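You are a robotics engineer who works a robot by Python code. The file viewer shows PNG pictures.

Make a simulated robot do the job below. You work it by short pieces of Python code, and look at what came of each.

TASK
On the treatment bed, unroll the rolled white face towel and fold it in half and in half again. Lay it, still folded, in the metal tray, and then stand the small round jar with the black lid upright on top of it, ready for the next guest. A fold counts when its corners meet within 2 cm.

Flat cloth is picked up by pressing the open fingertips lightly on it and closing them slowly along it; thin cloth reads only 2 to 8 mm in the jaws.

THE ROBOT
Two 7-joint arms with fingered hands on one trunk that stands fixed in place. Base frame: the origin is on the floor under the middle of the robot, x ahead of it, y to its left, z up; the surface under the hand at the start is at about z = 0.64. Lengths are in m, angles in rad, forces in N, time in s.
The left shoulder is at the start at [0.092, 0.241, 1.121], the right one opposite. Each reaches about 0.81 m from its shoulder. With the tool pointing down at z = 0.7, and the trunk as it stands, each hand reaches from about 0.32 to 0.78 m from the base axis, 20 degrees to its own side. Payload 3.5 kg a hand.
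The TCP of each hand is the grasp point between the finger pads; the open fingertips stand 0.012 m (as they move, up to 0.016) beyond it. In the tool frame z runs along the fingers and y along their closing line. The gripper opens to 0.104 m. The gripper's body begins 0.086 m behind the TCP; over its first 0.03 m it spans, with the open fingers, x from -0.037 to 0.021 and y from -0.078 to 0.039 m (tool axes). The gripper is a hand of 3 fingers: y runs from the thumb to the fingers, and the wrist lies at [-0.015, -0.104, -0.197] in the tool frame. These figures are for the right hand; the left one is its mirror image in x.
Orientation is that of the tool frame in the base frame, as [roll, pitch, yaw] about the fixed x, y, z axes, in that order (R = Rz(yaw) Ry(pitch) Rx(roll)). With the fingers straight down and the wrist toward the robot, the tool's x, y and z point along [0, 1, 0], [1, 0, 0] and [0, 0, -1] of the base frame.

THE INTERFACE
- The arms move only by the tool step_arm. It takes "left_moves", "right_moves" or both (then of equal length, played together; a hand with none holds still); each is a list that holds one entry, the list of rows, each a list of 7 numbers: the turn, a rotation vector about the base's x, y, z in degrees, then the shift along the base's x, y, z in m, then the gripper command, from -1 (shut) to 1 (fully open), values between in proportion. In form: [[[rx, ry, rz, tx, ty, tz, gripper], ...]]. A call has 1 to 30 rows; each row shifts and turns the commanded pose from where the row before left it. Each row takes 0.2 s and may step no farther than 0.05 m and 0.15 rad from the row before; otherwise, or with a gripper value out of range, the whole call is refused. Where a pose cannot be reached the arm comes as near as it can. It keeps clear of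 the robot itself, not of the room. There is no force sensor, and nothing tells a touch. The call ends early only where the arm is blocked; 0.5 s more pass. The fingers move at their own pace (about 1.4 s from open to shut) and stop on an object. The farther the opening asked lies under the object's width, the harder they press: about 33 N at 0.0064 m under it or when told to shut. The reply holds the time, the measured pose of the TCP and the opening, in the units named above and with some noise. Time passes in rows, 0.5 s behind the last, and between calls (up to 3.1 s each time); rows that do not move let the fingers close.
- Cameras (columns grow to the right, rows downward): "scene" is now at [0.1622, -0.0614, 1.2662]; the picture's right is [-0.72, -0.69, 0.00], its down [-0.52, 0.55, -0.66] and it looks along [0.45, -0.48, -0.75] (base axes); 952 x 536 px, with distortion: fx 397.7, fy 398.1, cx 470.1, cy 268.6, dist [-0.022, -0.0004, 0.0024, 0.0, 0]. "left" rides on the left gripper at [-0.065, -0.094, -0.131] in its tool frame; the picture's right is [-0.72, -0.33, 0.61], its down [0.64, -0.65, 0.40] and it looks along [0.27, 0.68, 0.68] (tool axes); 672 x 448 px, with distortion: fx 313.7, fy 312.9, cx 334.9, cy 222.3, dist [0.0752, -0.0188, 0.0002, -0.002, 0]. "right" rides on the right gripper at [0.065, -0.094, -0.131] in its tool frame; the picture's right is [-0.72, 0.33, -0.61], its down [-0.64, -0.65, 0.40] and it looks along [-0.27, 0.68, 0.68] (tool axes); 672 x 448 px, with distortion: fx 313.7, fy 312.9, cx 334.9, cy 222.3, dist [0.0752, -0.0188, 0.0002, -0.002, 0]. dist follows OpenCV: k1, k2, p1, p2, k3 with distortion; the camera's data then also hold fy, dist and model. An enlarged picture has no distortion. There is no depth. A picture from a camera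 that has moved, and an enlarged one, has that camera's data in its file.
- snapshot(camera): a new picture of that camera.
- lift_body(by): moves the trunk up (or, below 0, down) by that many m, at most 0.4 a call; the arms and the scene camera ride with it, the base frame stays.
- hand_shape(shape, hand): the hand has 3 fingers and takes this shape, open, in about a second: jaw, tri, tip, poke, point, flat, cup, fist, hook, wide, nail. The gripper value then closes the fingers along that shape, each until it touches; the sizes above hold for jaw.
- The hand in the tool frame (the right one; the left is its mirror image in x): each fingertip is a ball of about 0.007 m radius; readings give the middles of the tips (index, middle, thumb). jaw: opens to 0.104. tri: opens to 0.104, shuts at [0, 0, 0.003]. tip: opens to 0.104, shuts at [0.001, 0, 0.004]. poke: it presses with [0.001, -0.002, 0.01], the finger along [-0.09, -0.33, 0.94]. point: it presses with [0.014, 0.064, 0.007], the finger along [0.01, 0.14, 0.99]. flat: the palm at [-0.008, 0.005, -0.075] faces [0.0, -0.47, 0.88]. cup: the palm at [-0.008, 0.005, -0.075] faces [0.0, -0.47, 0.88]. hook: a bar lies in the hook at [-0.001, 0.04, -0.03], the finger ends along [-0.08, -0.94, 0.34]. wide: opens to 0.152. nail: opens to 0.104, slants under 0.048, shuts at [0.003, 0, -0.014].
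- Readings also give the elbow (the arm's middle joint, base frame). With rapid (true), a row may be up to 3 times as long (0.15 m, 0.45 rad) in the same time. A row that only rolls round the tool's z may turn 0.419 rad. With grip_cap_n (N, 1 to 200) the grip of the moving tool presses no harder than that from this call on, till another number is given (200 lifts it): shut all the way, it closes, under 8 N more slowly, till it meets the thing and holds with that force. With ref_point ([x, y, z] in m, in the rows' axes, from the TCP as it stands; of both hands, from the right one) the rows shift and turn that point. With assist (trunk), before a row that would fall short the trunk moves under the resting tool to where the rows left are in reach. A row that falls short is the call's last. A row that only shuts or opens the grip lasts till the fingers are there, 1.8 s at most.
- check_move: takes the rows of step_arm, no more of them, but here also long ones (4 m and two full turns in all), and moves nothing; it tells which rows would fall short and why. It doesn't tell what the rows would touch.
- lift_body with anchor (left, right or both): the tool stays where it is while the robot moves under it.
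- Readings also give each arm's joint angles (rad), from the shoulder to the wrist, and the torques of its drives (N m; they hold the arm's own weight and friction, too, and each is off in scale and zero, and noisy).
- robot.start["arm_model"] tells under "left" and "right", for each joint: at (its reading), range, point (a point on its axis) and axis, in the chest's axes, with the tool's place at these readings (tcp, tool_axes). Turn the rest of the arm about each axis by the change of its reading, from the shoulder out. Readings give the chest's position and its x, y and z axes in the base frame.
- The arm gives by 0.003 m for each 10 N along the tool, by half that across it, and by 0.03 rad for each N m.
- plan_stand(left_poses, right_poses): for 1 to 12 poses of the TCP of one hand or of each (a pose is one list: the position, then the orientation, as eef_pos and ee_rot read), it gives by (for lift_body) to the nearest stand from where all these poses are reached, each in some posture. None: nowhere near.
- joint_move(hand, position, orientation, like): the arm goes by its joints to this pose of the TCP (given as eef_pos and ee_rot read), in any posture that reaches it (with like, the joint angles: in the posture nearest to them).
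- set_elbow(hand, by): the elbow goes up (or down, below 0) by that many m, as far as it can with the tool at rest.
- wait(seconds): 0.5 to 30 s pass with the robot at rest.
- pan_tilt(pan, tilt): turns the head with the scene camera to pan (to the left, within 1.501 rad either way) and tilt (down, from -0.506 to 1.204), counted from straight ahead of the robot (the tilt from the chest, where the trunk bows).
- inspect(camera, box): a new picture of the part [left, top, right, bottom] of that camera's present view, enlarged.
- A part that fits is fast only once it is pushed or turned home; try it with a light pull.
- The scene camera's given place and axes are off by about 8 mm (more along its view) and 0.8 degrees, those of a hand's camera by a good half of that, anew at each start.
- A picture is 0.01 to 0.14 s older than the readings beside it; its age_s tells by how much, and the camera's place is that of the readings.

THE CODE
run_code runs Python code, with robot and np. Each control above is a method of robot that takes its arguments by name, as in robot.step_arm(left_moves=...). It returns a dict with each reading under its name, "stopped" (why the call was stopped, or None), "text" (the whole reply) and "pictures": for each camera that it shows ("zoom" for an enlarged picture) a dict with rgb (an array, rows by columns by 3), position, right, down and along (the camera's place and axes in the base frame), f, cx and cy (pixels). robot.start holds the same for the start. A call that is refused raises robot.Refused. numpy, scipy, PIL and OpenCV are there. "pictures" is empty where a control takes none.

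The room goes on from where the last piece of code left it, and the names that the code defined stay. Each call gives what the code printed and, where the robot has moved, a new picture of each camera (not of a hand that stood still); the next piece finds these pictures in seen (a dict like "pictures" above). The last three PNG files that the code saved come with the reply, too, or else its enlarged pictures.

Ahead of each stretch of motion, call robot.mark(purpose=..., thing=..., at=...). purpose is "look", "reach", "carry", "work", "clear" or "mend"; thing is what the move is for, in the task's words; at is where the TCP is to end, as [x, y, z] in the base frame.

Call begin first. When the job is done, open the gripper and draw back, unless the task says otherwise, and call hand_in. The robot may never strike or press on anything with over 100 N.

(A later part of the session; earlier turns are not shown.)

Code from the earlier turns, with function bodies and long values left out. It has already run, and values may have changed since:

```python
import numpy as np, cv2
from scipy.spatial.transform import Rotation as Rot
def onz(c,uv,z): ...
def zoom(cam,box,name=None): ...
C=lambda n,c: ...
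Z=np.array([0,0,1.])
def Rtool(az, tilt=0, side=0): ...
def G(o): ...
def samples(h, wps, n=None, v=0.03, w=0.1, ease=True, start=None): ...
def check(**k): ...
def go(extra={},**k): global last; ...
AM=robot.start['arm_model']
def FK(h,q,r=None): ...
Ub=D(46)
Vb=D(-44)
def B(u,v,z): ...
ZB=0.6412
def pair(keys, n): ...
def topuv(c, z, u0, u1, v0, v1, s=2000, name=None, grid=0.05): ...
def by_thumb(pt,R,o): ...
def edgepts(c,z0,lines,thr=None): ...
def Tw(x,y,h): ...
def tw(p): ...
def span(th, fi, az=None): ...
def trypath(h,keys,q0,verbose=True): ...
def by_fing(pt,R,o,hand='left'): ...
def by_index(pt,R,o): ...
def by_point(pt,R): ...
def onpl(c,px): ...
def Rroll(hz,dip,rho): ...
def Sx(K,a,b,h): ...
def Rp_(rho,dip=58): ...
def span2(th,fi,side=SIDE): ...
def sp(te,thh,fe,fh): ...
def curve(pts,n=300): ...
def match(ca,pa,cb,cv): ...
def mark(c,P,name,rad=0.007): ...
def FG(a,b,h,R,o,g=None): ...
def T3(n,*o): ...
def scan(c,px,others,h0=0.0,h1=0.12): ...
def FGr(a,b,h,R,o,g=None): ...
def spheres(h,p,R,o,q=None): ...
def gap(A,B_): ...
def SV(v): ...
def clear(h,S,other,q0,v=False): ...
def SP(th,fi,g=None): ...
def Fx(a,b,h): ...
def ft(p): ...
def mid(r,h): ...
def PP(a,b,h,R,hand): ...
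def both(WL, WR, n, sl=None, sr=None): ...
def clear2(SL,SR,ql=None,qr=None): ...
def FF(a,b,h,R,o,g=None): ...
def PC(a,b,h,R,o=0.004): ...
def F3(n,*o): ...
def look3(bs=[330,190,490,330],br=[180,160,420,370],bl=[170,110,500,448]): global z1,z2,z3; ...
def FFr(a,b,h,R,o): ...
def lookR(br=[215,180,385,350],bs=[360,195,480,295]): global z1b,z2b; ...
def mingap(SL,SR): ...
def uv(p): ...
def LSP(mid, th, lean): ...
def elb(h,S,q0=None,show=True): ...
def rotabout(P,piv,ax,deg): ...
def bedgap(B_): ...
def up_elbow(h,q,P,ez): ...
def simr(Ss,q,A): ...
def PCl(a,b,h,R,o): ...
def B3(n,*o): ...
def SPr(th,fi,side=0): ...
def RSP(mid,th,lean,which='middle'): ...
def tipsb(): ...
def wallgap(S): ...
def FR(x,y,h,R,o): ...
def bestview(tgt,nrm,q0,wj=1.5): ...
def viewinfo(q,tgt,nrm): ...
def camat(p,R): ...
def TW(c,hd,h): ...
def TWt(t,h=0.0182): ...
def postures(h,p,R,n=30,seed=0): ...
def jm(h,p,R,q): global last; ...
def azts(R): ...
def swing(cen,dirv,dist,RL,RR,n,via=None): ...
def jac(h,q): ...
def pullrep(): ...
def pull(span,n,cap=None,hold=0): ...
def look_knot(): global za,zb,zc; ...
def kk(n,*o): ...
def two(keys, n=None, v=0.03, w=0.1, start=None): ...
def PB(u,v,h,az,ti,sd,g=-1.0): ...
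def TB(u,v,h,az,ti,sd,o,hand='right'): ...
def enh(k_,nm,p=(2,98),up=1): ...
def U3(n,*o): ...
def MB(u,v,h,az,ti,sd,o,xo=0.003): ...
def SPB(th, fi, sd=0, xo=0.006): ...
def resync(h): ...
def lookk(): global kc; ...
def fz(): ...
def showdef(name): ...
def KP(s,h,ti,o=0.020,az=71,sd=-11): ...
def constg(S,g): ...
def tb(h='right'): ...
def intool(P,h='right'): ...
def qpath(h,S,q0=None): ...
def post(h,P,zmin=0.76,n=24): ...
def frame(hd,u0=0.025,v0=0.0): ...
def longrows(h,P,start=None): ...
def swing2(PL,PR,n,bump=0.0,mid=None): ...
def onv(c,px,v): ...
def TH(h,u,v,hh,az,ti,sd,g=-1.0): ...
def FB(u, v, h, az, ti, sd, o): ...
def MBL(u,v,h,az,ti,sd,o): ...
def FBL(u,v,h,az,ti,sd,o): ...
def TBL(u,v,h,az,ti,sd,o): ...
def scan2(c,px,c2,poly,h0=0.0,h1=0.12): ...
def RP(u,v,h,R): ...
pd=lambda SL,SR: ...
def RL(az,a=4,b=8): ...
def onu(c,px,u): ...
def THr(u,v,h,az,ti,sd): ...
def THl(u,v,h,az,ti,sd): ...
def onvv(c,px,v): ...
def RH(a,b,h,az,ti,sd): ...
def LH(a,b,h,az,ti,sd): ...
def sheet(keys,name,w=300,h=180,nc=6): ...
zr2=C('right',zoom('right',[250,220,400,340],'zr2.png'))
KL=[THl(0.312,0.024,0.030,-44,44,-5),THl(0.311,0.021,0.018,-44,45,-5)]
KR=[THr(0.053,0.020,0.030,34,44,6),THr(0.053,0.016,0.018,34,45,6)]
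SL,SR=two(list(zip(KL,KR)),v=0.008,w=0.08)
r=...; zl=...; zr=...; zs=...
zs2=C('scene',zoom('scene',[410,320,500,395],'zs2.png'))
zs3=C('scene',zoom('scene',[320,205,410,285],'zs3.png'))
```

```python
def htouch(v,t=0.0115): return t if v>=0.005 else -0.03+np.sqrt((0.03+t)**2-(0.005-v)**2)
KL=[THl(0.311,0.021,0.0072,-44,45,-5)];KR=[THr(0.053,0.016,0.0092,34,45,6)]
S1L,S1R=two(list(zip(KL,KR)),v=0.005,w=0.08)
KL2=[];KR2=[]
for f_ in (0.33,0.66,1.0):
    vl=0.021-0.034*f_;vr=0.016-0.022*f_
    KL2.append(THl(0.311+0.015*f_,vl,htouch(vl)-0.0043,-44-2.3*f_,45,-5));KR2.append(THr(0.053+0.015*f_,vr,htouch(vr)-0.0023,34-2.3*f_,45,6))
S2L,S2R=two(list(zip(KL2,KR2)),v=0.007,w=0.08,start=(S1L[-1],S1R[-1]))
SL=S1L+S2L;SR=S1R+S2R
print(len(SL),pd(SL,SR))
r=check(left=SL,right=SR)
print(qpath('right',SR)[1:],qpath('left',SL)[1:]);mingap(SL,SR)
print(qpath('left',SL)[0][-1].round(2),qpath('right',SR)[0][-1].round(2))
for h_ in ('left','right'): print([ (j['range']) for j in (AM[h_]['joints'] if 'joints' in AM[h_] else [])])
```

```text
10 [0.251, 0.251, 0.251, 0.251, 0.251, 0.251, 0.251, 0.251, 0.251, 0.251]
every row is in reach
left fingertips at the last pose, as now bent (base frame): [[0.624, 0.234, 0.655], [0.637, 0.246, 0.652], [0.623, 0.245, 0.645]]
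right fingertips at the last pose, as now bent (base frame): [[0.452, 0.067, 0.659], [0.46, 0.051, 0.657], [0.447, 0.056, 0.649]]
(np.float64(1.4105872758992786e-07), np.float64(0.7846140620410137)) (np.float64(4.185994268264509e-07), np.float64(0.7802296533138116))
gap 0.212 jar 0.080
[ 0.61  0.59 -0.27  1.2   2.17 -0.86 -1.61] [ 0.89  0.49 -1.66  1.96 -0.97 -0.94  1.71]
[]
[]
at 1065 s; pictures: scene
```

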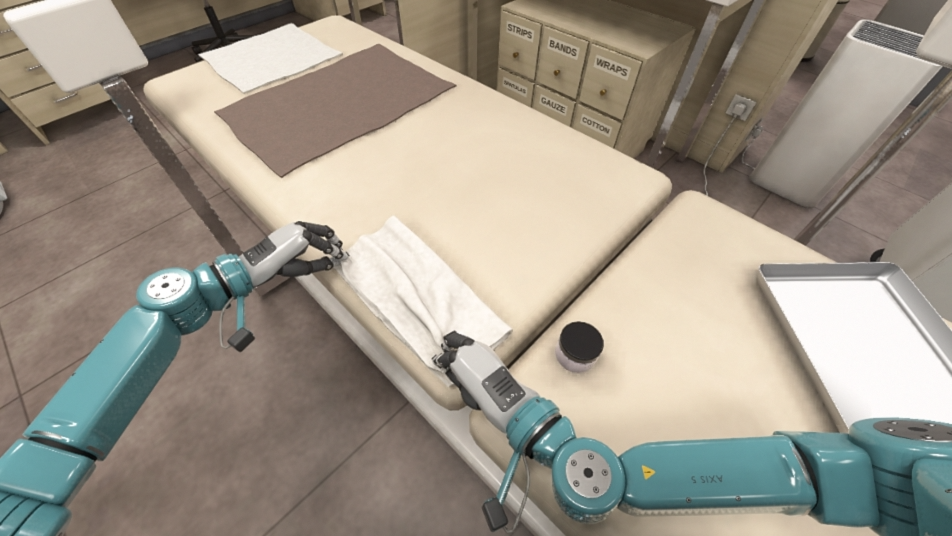

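```python
SL=S1L+[S1L[-1]]+S2L;SR=S1R+[S1R[-1]]+S2R
robot.mark(purpose='work',thing='white face towel (slide folded strip to the bed edge)',at=list(map(float,SR[-1][0])))
r=go(left=SL,right=SR,extra=dict(grip_cap_n=8))
tb('right');tb('left')
zs=C('scene',zoom('scene',[270,190,510,410],'zs.png'))
zr=C('right',zoom('right',[200,220,500,448],'zr.png'))
zl=C('left',zoom('left',[290,200,560,400],'zl.png'))
```

```text
left pos [0.6263 0.2398 0.6594] err mm [ 0.7 -3.6  5.4] rot err [-0.3  0.1 -0.1] open 0.0 
   q [0.616, 0.606, -0.29, 1.218, 2.185, -0.848, -1.592] tau [4.22, 7.43, 2.93, 1.17, -0.74, 0.19, -0.41] elbow [0.2303, 0.4079, 0.7915]
right pos [0.4507 0.0581 0.6608] err mm [-0.6  0.1  1.1] rot err [ 0.1  0.  -0.4] open 0.0 
   q [0.885, 0.485, -1.663, 1.962, -0.965, -0.953, 1.703] tau [5.96, -1.16, 2.94, 3.29, -0.17, 0.13, 0.0] elbow [0.2806, -0.3563, 0.7838]
t 1067.5 stopped None chest [0.1127, -0.0, 1.0267] []
[array([ 0.0787, -0.0105,  0.02  ]), array([0.0728, 0.0055, 0.0173]), array([ 0.0677, -0.0065,  0.0088])]
[array([0.3164, 0.001 , 0.0187]), array([0.3345, 0.0001, 0.0157]), array([ 0.3232, -0.0091,  0.0098])]
at 1068 s; pictures: scene, right, left, zs.png, zr.png, zl.png
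```

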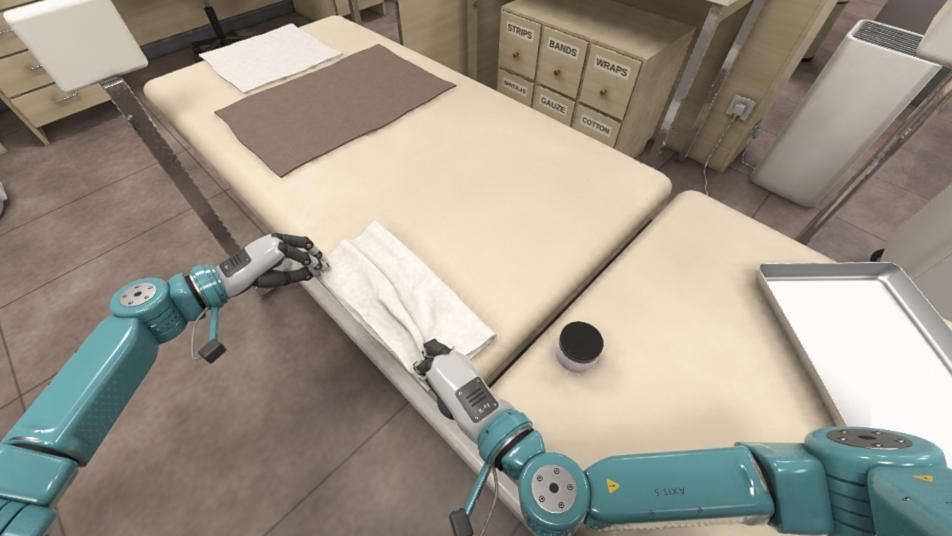

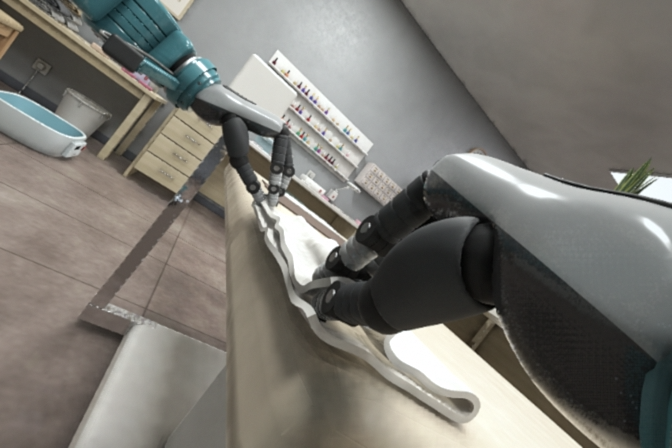

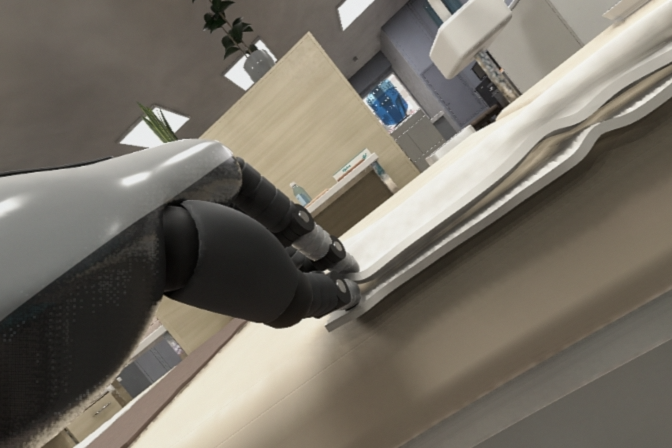

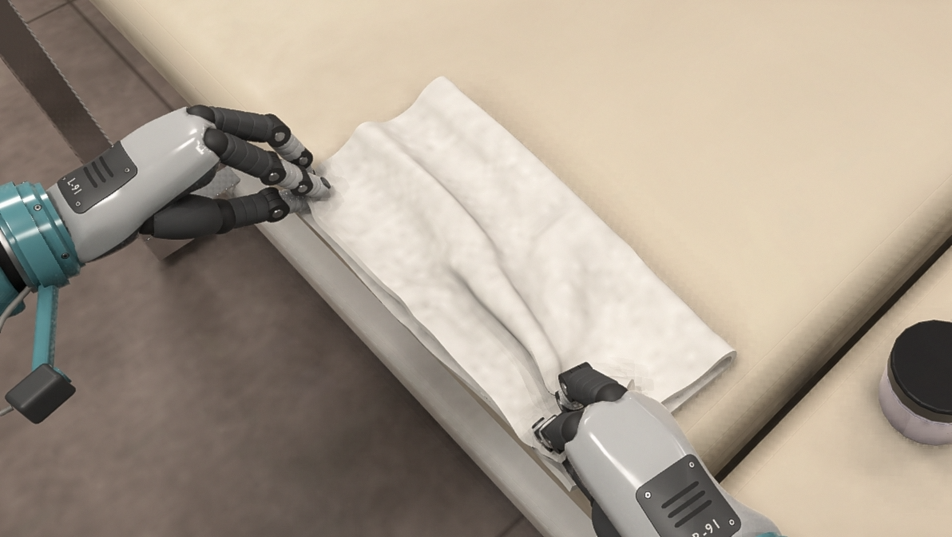

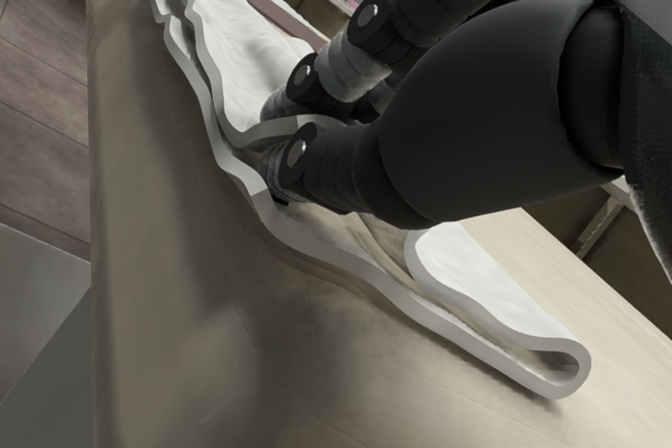

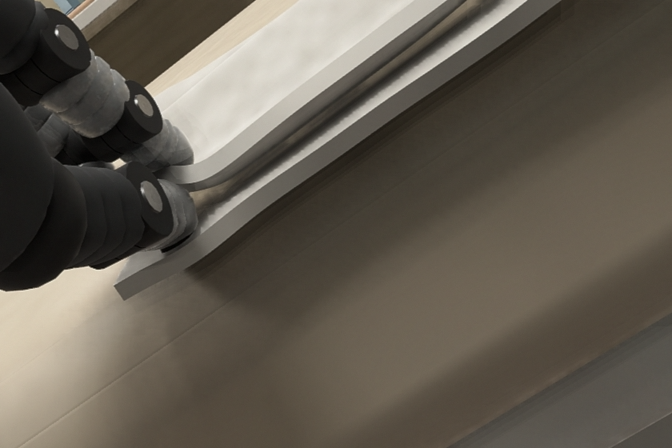

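```python
im=topuv(zs,ZB+0.005,-0.01,0.39,-0.06,0.18,s=3000,name='t.png')
U3('K2',(zs,(572,490)),(zr,(255,195)))
print('K1',uv(onu(zl,(120,292),0.342)).round(4),uv(onz(zl,(120,292),ZB+0.002)).round(4))
zs2=C('scene',zoom('scene',[390,330,480,405],'zs2.png'))
zs3=C('scene',zoom('scene',[300,225,380,295],'zs3.png'))
```

```text
K2 [ 0.047  -0.0211  0.0092] [0.0007, 0.0007]
K1 [ 0.342  -0.022   0.0021] [ 0.3421 -0.0217  0.002 ]
at 1068 s; pictures: t.png, zs2.png, zs3.png
```

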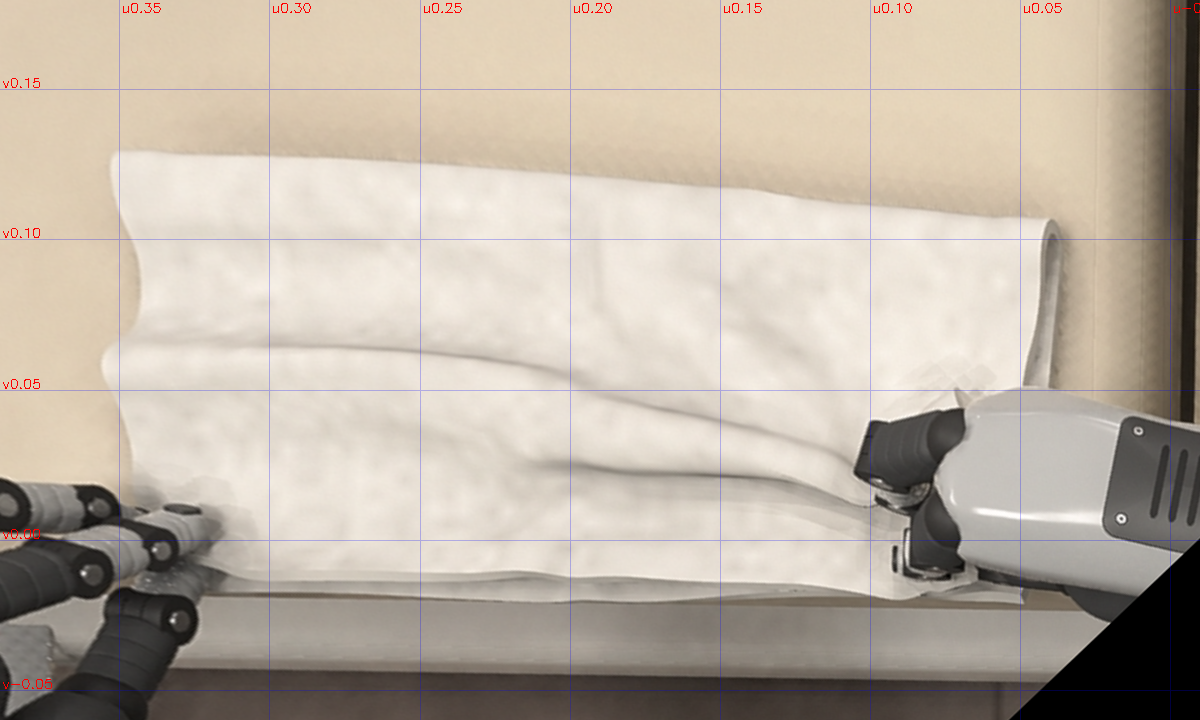

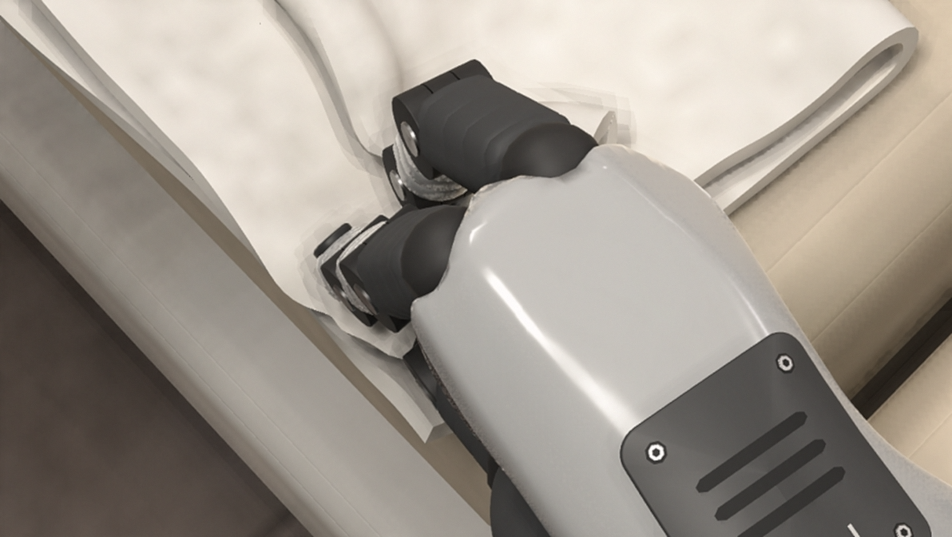

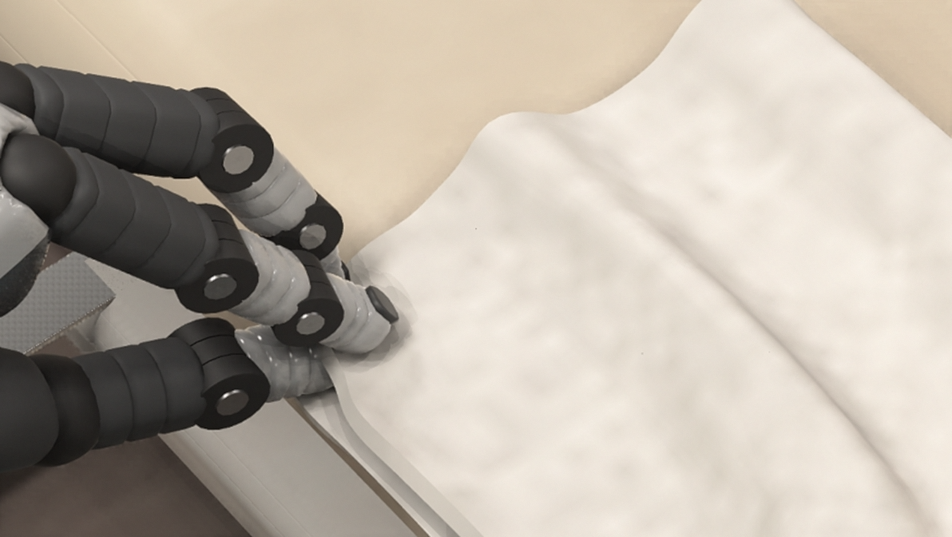

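```python
A_L=[THl(0.3255,-0.0125,0.011,-46,45,-5)];A_R=[THr(0.065,-0.012,0.017,32,45,6)]
S1L=samples('left',A_L,n=3);S1R=samples('right',A_R,n=3)
def TBl(u,v,h,az,ti,sd,o): return TBL(u,v,h,az,ti,sd,o)
pL=TBL(0.3255,-0.013,0.0125,-46,45,-5,0.018);pR=TB(0.065,-0.012,0.018,32,45,6,0.016)
print(uv(S1L[-1][0]),uv(pL[0]),uv(S1R[-1][0]),uv(pR[0]))
S2L=samples('left',[pL],n=3,start=S1L[-1],ease=False);S2R=samples('right',[pR],n=3,start=S1R[-1],ease=False)
S3L=samples('left',[TBL(0.326,-0.030,0.012,-46,47,-5,0.022),TBL(0.326,-0.046,0.006,-46,50,-5,0.028)],n=8,start=S2L[-1])
S3R=samples('right',[TB(0.045,-0.017,0.020,32,45,6,0.018),TB(0.022,-0.022,0.030,34,44,6,0.022),TB(0.010,-0.020,0.050,36,42,6,0.026)],n=8,start=S2R[-1])
SL=S1L+S2L+[S2L[-1]]+S3L;SR=S1R+S2R+[S2R[-1]]+S3R
r=check(left=SL,right=SR)
print(qpath('right',SR)[1:],qpath('left',SL)[1:]);mingap(SL,SR)
```

```text
[ 0.3264 -0.0087  0.0194] [ 0.3254 -0.0038  0.0259] [ 0.0687 -0.011   0.0278] [ 0.0732 -0.0096  0.0307]
every row is in reach
left fingertips at the last pose, as now bent (base frame): [[0.606, 0.251, 0.667], [0.618, 0.264, 0.665], [0.604, 0.261, 0.657]]
right fingertips at the last pose, as now bent (base frame): [[0.407, 0.041, 0.706], [0.417, 0.025, 0.704], [0.403, 0.029, 0.696]]
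(np.float64(4.59595915122323e-07), np.float64(0.783864260446907)) (np.float64(2.160489339609111e-07), np.float64(0.781166323017859))
gap 0.216 jar 0.106
at 1068 s; pictures: scene
```

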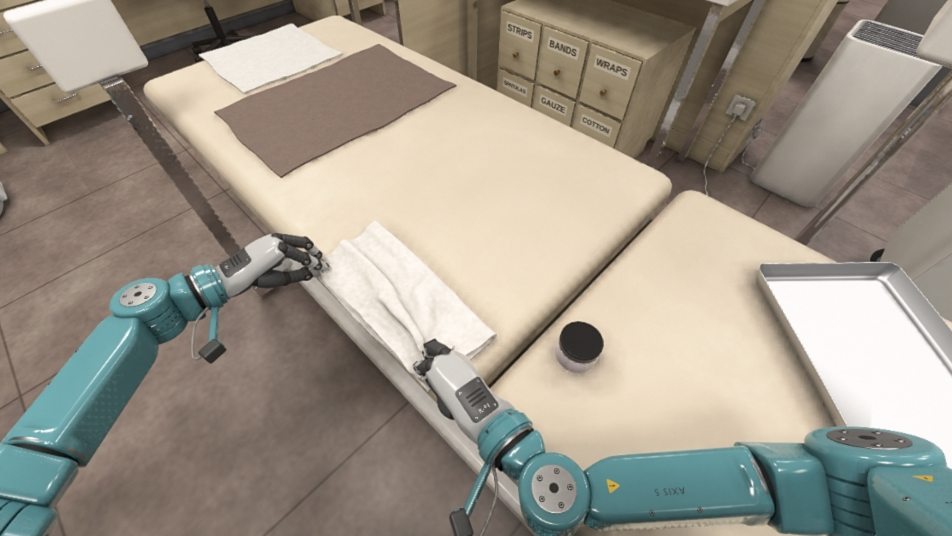

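```python
robot.mark(purpose='clear',thing='white face towel (first fold laid)',at=list(map(float,SR[-1][0])))
r=go(left=SL,right=SR,extra=dict(grip_cap_n=8))
tb('right');tb('left')
zs=C('scene',zoom('scene',[270,190,510,410],'zs.png'))
zr=C('right',zoom('right',[150,150,500,448],'zr.png'))
zl=C('left',zoom('left',[290,160,560,360],'zl.png'))
```

```text
left pos [0.6083 0.2609 0.6663] err mm [ 2.  -0.7  1.1] rot err [0.3 0.2 0.2] open 0.0283 
   q [0.522, 0.604, -0.175, 1.241, 2.258, -0.92, -1.679] tau [7.47, 6.9, 4.83, 4.33, 0.94, -0.04, -0.2] elbow [0.209, 0.4067, 0.7852]
right pos [0.4067 0.0304 0.706 ] err mm [-1.5 -1.  -0.8] rot err [ 0.1 -0.4 -0.4] open 0.0263 
   q [0.937, 0.637, -1.71, 2.267, -0.826, -0.998, 1.539] tau [6.22, 0.62, 3.67, 4.35, -0.82, 0.08, 0.08] elbow [0.2787, -0.3966, 0.8072]
t 1071.0 stopped None chest [0.1125, 0.0006, 1.0285] []
[array([ 0.0392, -0.0209,  0.0759]), array([ 0.0373, -0.0047,  0.0742]), array([ 0.0072, -0.0212,  0.0477])]
[array([ 0.3193, -0.0164,  0.0394]), array([ 0.3367, -0.0153,  0.0374]), array([ 0.3269, -0.0446,  0.0069])]
at 1071 s; pictures: scene, right, left, zs.png, zr.png, zl.png
```

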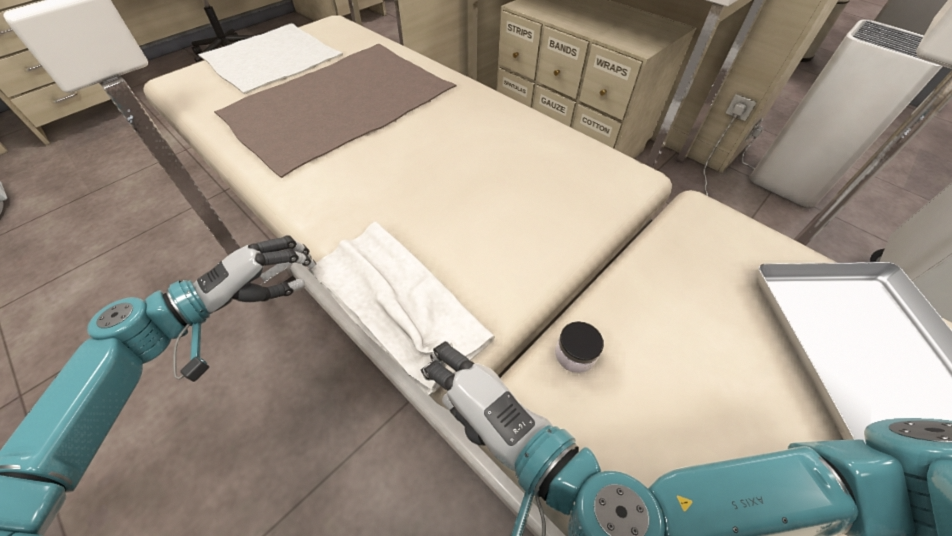

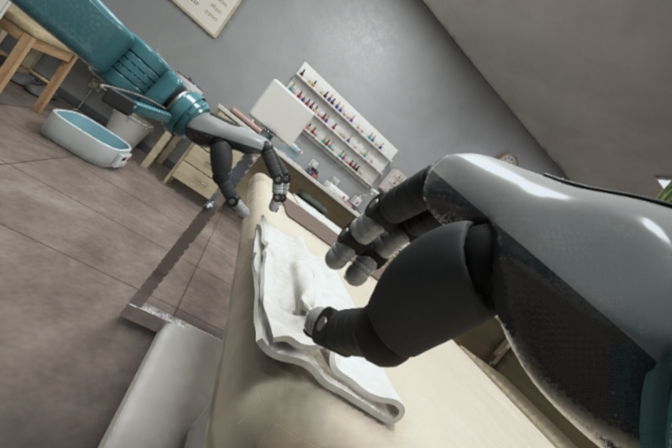

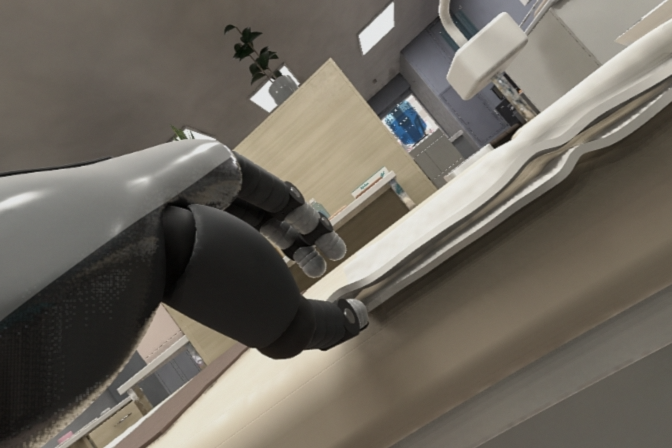

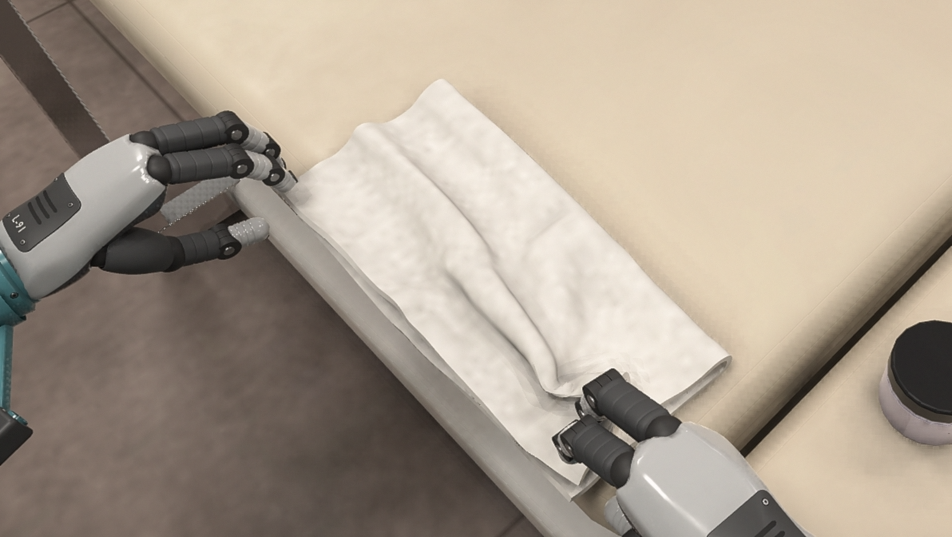

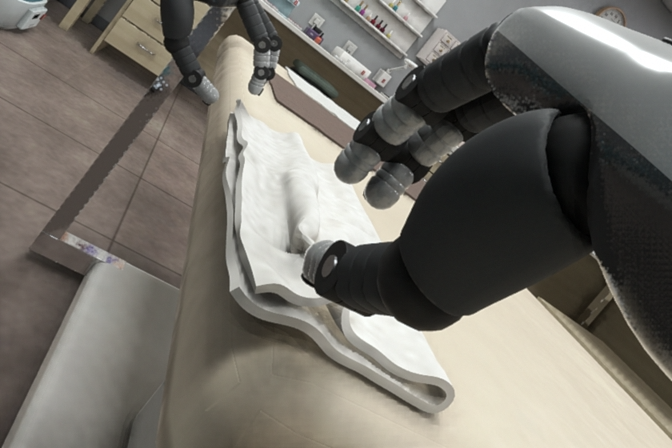

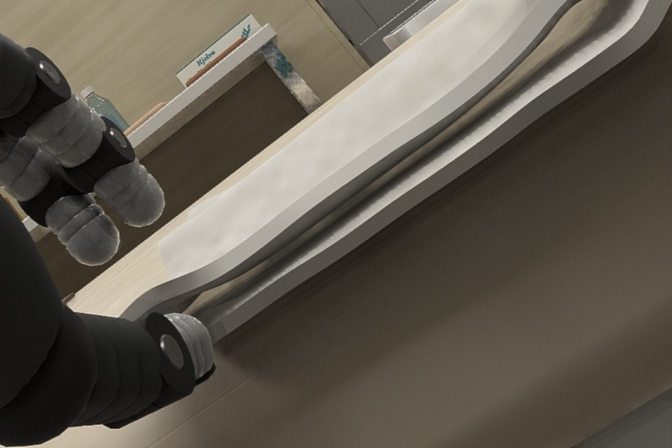

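```python
zs2=C('scene',zoom('scene',[390,330,500,420],'zs2.png'))
zr2=C('right',zoom('right',[230,280,410,430],'zr2.png'))
zs3=C('scene',zoom('scene',[295,240,355,290],'zs3.png'))
```

```text
at 1071 s; pictures: zs2.png, zr2.png, zs3.png
```

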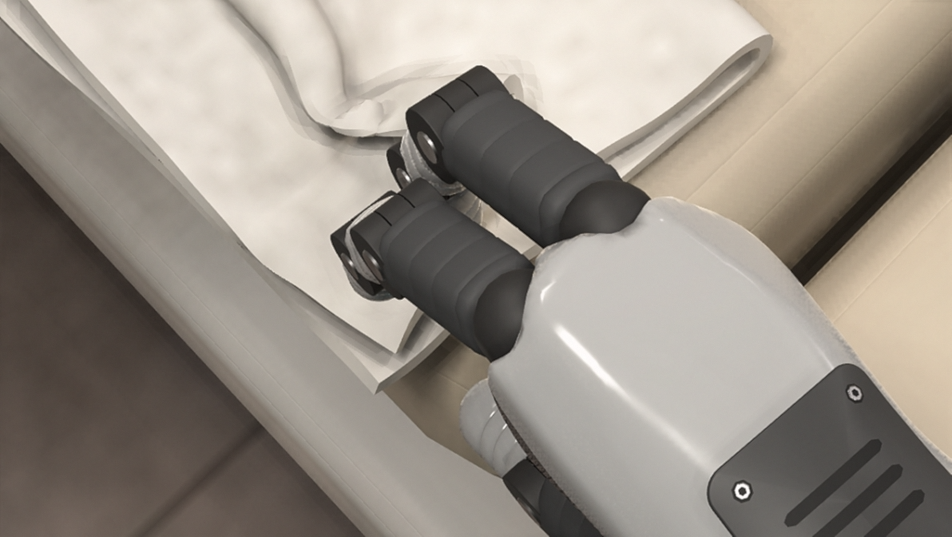

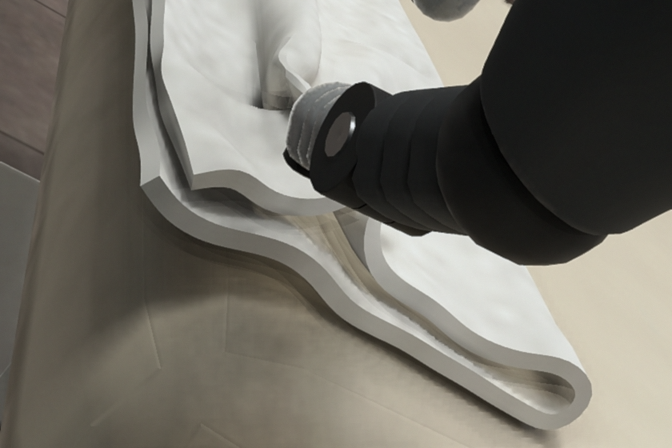

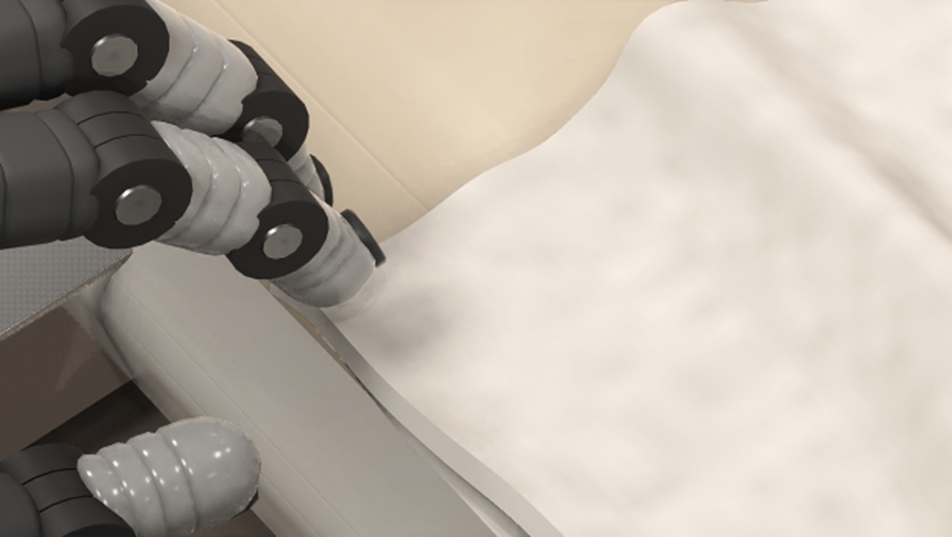

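```python
U3('K2',(zs2,(377,388)),(zr2,(150,180)))
U3('K4',(zs2,(397,354)),(zr2,(192,182)))
U3('creR',(zs2,(770,42)),(zr2,(588,392)))
U3('knot',(zs2,(335,125)),(zr2,(283,52)))
print('K3?',uv(onz(zs3,(268,285),ZB+0.008)).round(4))
for px in [(238,102),(231,116)]: print(uv(onu(zr,px,0.341)).round(4))
for px in [(122,318),(150,292),(200,280),(215,330),(300,275),(300,235)]: print(px,uv(onvv(zl,px,-0.023)).round(4))
for nm_,px,hh_ in [('creL',(442,79),0.012),('creM',(590,215),0.010),('creR',(731,357),0.010),('hemmid',(385,313),0.003),('topmid',(400,305),0.01)]:
    print(nm_,uv(onz(zs,px,ZB+hh_)).round(4))
im=topuv(zs,ZB+0.007,-0.01,0.39,-0.06,0.18,s=3000,name='t.png')
```

```text
K2 [ 0.0441 -0.024   0.0075] [0.0004, 0.0004]
K4 [ 0.0453 -0.016   0.0107] [0.0007, 0.0007]
creR [0.0352 0.0965 0.0156] [0.0001, 0.0001]
knot [0.0897 0.005  0.0287] [0.0016, 0.0016]
K3? [ 0.3496 -0.0183  0.008 ]
[ 0.341  -0.0148  0.0149]
[ 0.341  -0.0118 -0.0006]
(122, 318) [ 0.3425 -0.023   0.0174]
(150, 292) [ 0.3322 -0.023   0.0185]
(200, 280) [ 0.3198 -0.023   0.0134]
(215, 330) [ 0.3247 -0.023   0.0011]
(300, 275) [ 0.299  -0.023  -0.0001]
(300, 235) [ 0.2929 -0.023   0.0078]
creL [0.3428 0.1234 0.012 ]
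creM [0.1745 0.114  0.01  ]
creR [0.0373 0.0997 0.01  ]
hemmid [ 0.2163 -0.0232  0.003 ]
topmid [ 0.2096 -0.0147  0.01  ]
at 1071 s; pictures: t.png
```

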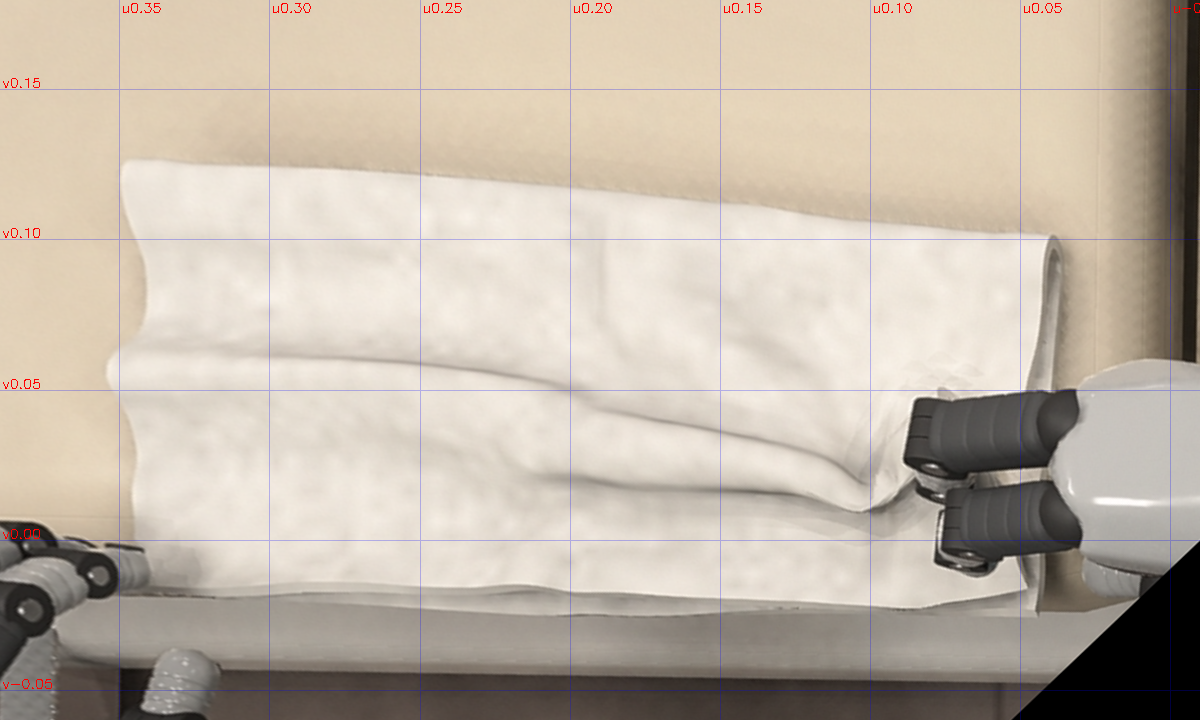

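```python
print(AM['left'] if len(str(AM['left']))<2500 else list(AM['left']))
def rollv(R,deg): return Rot.from_rotvec(Vb*np.radians(deg)).as_matrix()@R
def desc(R): return 'x %s y %s z %s'%tuple(str(np.array([R[:,i]@Ub,R[:,i]@Vb,R[2,i]]).round(2)) for i in range(3))
R0L=Rtool(-46,50,-5);print(desc(R0L));print(desc(rollv(R0L,90)));print(desc(rollv(R0L,-90)))
for sd_ in (55,-55): print(sd_,desc(Rtool(-134,-20,sd_)))
```

```text
{'at': [1.25035, 0.27821, -0.88733, 1.83329, 0.50231, -1.85406, 0.96883], 'range': [[-1.15192, 2.96706], [-0.40143, 2.56563], [-2.56563, 2.56563], [0.03491, 2.51327], [-2.86234, 2.86234], [-2.00713, 2.00713], [-3.00197, 3.00197]], 'point': [[0.02, 0.1735, 0.0], [0.02, 0.2405, 0.0], [0.1026, 0.2654, -0.0274], [0.3068, 0.3019, -0.076], [0.3485, 0.2335, -0.0277], [0.3769, 0.0836, 0.0845], [0.4182, 0.0837, 0.0481]], 'axis': [[0.0, -1.0, 0.0], [0.315, 0.0, 0.9491], [-0.9126, -0.2746, 0.3028], [-0.0797, -0.6072, -0.7906], [-0.1504, 0.7913, -0.5926], [-0.5443, -0.5667, -0.6186], [-0.7504, -0.0008, 0.661]], 'slides': [False, False, False, False, False, False, False], 'tcp': [0.519, 0.0687, -0.0877], 'tool_axes': [[-0.0009, 1.0, 0.0002], [0.9795, 0.0008, 0.2015], [0.2015, 0.0004, -0.9795]]}
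x [ 0.99  0.1  -0.06] y [-0.02  0.64  0.77] z [-0.11  0.76 -0.64]
x [0.06 0.1  0.99] y [-0.77  0.64 -0.02] z [ 0.64  0.76 -0.11]
x [-0.06  0.1  -0.99] y [0.77 0.64 0.02] z [-0.64  0.76  0.11]
55 x [-0.28  0.57  0.77] y [-0.94 -0.   -0.34] z [ 0.2   0.82 -0.54]
-55 x [ 0.28  0.57 -0.77] y [-0.94 -0.   -0.34] z [ 0.2  -0.82 -0.54]
at 1071 s; pictures: none, as the robot has not moved
```

```python
HH=np.stack([Ub,Z,Vb],1)
print(np.linalg.det(HH))
def RLr(rho,pi_,gam=0):
    R=Rot.from_rotvec(Vb*np.radians(rho)).as_matrix()@HH
    ax=np.cross(Vb,-Z)
    R=Rot.from_rotvec(ax*np.radians(pi_)).as_matrix()@R
    return Rot.from_rotvec(Z*np.radians(gam)).as_matrix()@R
print(desc(RLr(0,40)));print(desc(RLr(90,15)));print(desc(RLr(125,15)))
def PL(u,v,h,rho,pi_,gam=0,g=-1.0):
    R=RLr(rho,pi_,gam);return (B(u,v,ZB+h)-R@np.array([0,0,0.004]),R,g)
def PRr(u,v,h,az,ti,sd,g=-1.0):
    R=Rtool(az,ti,sd);return (B(u,v,ZB+h)-R@np.array([0,0,0.004]),R,g)
KL=[PL(0.323,-0.008,0.012,0,40),PL(0.29,0.0,0.07,40,30),PL(0.24,0.0,0.12,70,22),PL(0.18,-0.005,0.155,90,15),PL(0.11,-0.008,0.11,105,15),PL(0.06,-0.01,0.04,125,15)]
S=samples('left',KL,n=30)
Q,er,ez=qpath('left',S);print(er,ez);print(Q[::3].round(2));print(Q[-1].round(2))
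r=check(left=S)
```

```text
1.0
x [ 1. -0. -0.] y [0.   0.64 0.77] z [-0.    0.77 -0.64]
x [0.   0.26 0.97] y [-1.  0.  0.] z [ 0.    0.97 -0.26]
x [-0.57  0.21  0.79] y [-0.82 -0.15 -0.55] z [ 0.    0.97 -0.26]
6.28496073573254e-07 0.7680847974992256
[[ 0.52  0.59 -0.17  1.23  2.26 -0.91 -1.7 ]
 [ 0.49  0.53 -0.17  1.29  2.21 -0.79 -1.77]
 [ 0.54  0.52 -0.16  1.25  2.2  -0.96 -1.98]
 [ 0.59  0.55 -0.17  1.28  2.18 -1.11 -2.13]
 [ 0.61  0.58 -0.18  1.36  2.14 -1.2  -2.27]
 [ 0.6   0.61 -0.19  1.52  2.08 -1.23 -2.39]
 [ 0.55  0.66 -0.19  1.76  1.99 -1.2  -2.47]
 [ 0.46  0.68 -0.23  2.02  1.81 -1.13 -2.53]
 [ 0.35  0.66 -0.39  2.16  1.47 -1.04 -2.62]
 [ 0.31  0.64 -0.49  2.18  1.24 -1.   -2.68]]
[ 0.3   0.63 -0.52  2.17  1.19 -0.99 -2.7 ]
every row is in reach
left fingertips at the last pose, as now bent (base frame): [[0.427, 0.045, 0.666], [0.423, 0.035, 0.68], [0.454, 0.063, 0.695]]
at 1071 s; pictures: scene
```

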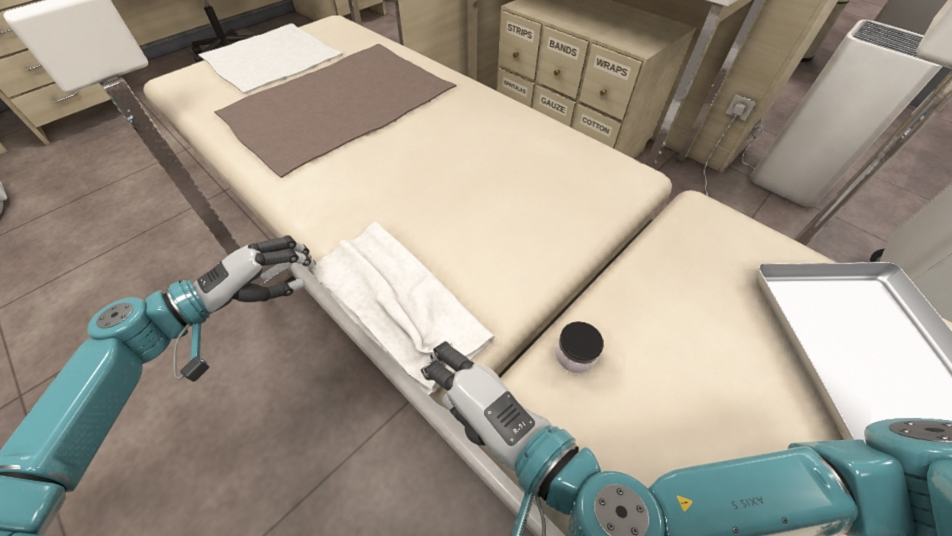

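```python
SL=samples('left',[TBL(0.316,-0.044,-0.008,-45,50,-3,0.030),TBL(0.310,-0.0312,-0.0135,-44,50,0,0.030),TBL(0.315,-0.0245,-0.0045,-44,50,0,0.030),TBL(0.323,-0.0145,0.0032,-44,50,0,0.030)],n=14)
SR=samples('right',[PRr(0.05,0.02,0.10,40,34,4,G(0.04)),PRr(0.17,0.10,0.11,46,20,0,G(0.05))],n=14)
r=check(left=SL,right=SR)
print(qpath('right',SR)[1:],qpath('left',SL)[1:]);mingap(SL,SR)
if 'every row' in r['text']:
    robot.mark(purpose='reach',thing='white face towel (left corners, second fold)',at=list(map(float,SL[-1][0])))
    r=go(left=SL,right=SR,extra=dict(grip_cap_n=8))
    tb('right');tb('left')
    zs=C('scene',zoom('scene',[290,210,400,300],'zs.png'))
    zl=C('left',zoom('left',[270,200,450,350],'zl.png'))
```

```text
every row is in reach
left fingertips at the last pose, as now bent (base frame): [[0.636, 0.22, 0.678], [0.648, 0.232, 0.678], [0.62, 0.244, 0.647]]
right fingertips at the last pose, as now bent (base frame): [[0.603, 0.073, 0.758], [0.615, 0.061, 0.758], [0.58, 0.041, 0.745]]
(np.float64(9.439821379389027e-07), np.float64(0.8135831142948271)) (np.float64(2.2326700581191838e-07), np.float64(0.764423493552991))
gap 0.138 jar 0.116
left pos [0.6274 0.2364 0.6656] err mm [-0.1 -0.8  2.4] rot err [-0.2  0.  -0.1] open 0.029 
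   q [0.51, 0.55, -0.204, 1.314, 2.218, -0.737, -1.709] tau [7.19, 5.72, 4.12, 4.35, 0.68, -0.05, -0.21] elbow [0.2074, 0.3929, 0.7722]
right pos [0.5919 0.0556 0.7557] err mm [-2.2  0.8  0.7] rot err [ 0.1 -0.3 -0. ] open 0.0484 
   q [1.689, 0.421, -1.716, 1.78, 0.487, -0.672, 1.08] tau [13.12, -0.18, 6.92, 1.3, -0.45, 0.34, 0.1] elbow [0.4119, -0.3373, 0.9599]
t 1074.2 stopped None chest [0.1123, 0.0007, 1.0288] []
[array([0.1983, 0.093 , 0.1212]), array([0.1992, 0.1089, 0.1222]), array([0.1381, 0.0981, 0.1005])]
[array([0.3165, 0.0147, 0.0385]), array([0.3331, 0.015 , 0.0386]), array([ 0.3214, -0.0146,  0.005 ])]
at 1074 s; pictures: scene, right, left, zs.png, zl.png
```

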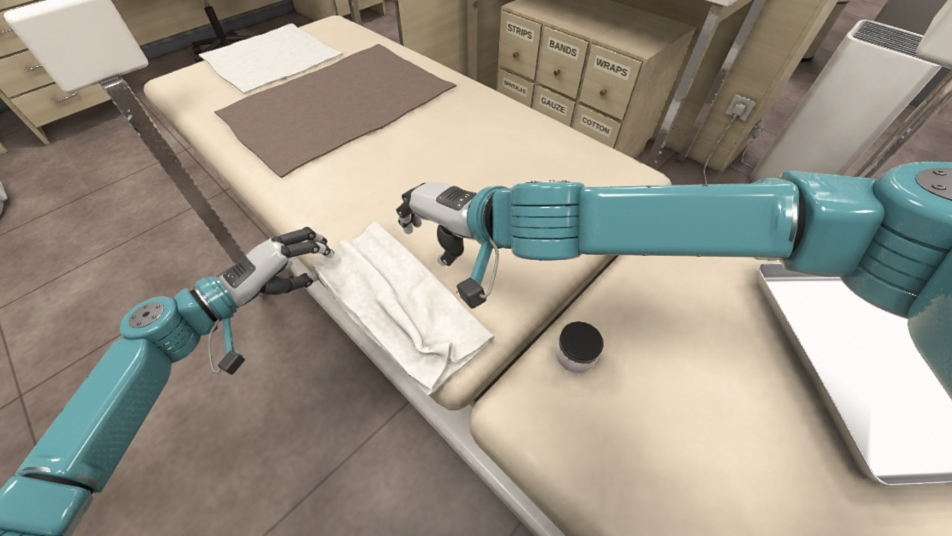

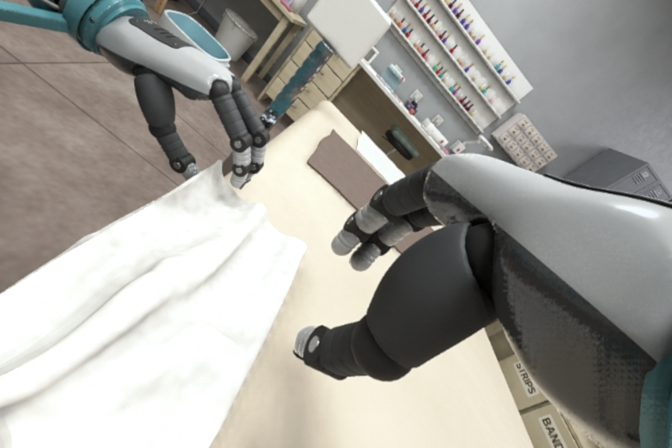

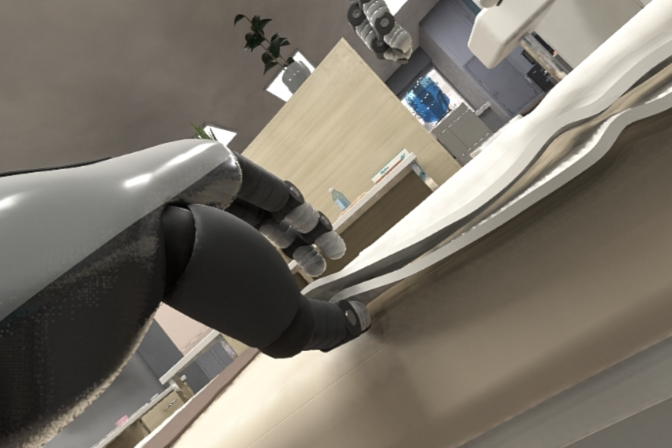

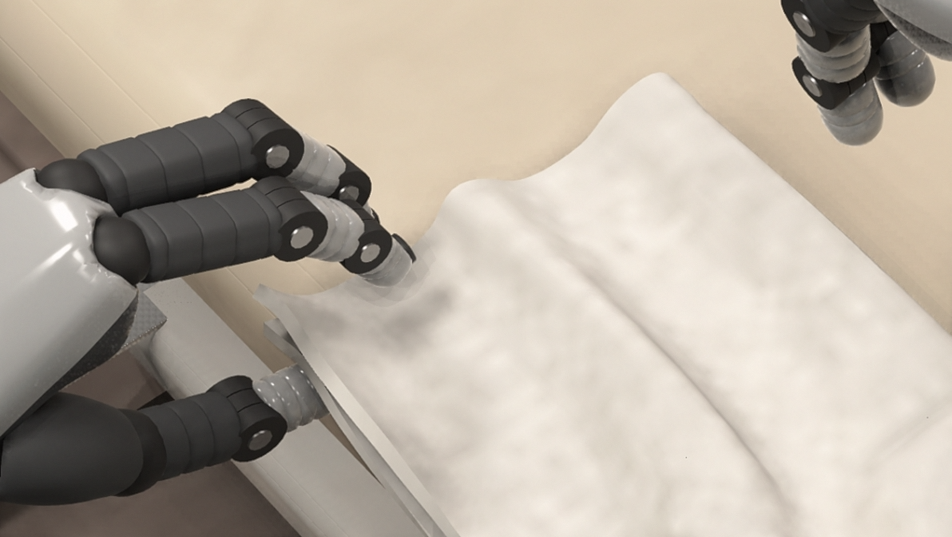

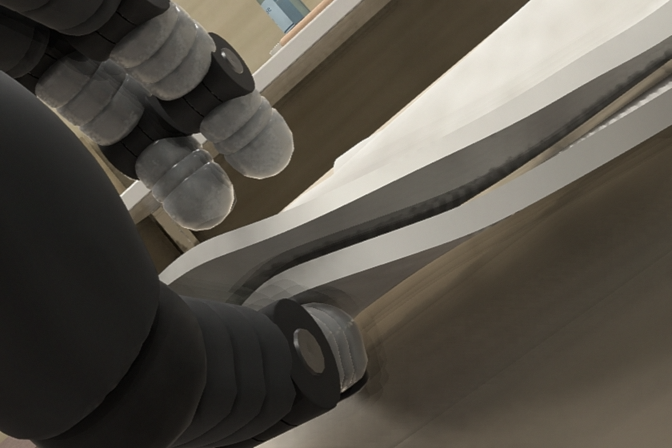

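```python
zr=C('right',zoom('right',[160,140,280,220],'zr.png'))
polyK1=[(245,300),(290,275),(350,255),(420,235),(470,215),(560,180)]
polyK3=[(165,278),(200,255),(260,228),(330,200),(440,150)]
for px in [(267,326),(300,365),(325,400),(360,450)]: print('bottom',px,scan2(zs,px,zl,polyK1,-0.01,0.04))
for px in [(258,293),(290,335),(320,372),(360,420)]: print('top',px,scan2(zs,px,zl,polyK3,-0.01,0.05))
```

```text
bottom (267, 326) (array([ 0.336 , -0.0142,  0.0215]), np.float64(50.2))
bottom (300, 365) (array([ 0.3233, -0.0142,  0.0155]), np.float64(0.6))
bottom (325, 400) (array([ 0.3108, -0.0155,  0.0125]), np.float64(1.0))
bottom (360, 450) (array([ 0.2948, -0.0172,  0.0065]), np.float64(1.3))
top (258, 293) (array([ 0.3408, -0.0111,  0.029 ]), np.float64(10.5))
top (290, 335) (array([ 0.3248, -0.0126,  0.026 ]), np.float64(1.6))
top (320, 372) (array([ 0.3117, -0.0132,  0.022 ]), np.float64(0.5))
top (360, 420) (array([ 0.2942, -0.0139,  0.0175]), np.float64(0.9))
at 1074 s; pictures: zr.png
```

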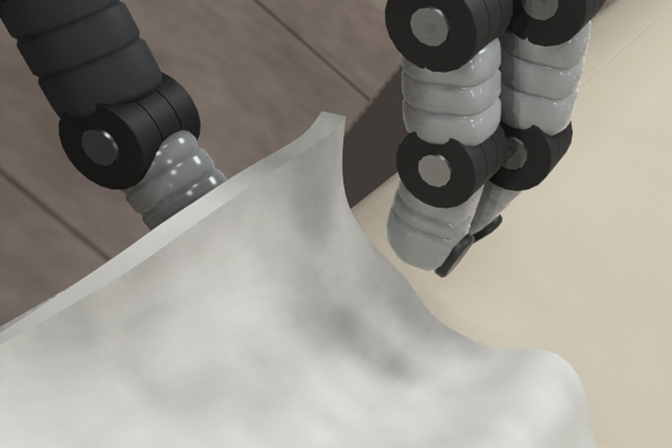

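```python
SL=[TBL(0.323,-0.013,0.0041,-44,49,0,0.0255),TBL(0.323,-0.0112,0.0049,-44,48,0,0.021),TBL(0.323,-0.0098,0.0055,-44,47,0,0.016),TBL(0.323,-0.009,0.0058,-44,46,0,0.011)]
pe_=TBL(0.323,-0.009,0.0058,-44,46,0,0.008)
SL+=[(pe_[0],pe_[1],-1.0)]*4
robot.mark(purpose='reach',thing='white face towel (left corners, second fold)',at=list(map(float,SL[-1][0])))
r=go(left=SL,extra=dict(grip_cap_n=8))
tb('left')
zs=C('scene',zoom('scene',[290,210,400,300],'zs.png'))
zl=C('left',zoom('left',[270,200,450,350],'zl.png'))
zr=C('right',zoom('right',[160,140,280,220],'zr.png'))
```

```text
left pos [0.6266 0.2379 0.6595] err mm [-0.2  0.1  2.5] rot err [0.2 0.5 0.1] open 0.0217 
   q [0.52, 0.604, -0.265, 1.356, 2.155, -0.668, -1.606] tau [9.07, 4.03, 4.05, 4.63, 0.99, 0.02, -0.3] elbow [0.2075, 0.4016, 0.7778]
t 1076.3 stopped None chest [0.1122, 0.0009, 1.0287] []
[array([0.3171, 0.0097, 0.0264]), array([0.3338, 0.0093, 0.0277]), array([ 0.3228, -0.0135,  0.0052])]
at 1079 s; pictures: scene, left, zs.png, zl.png, zr.png
```

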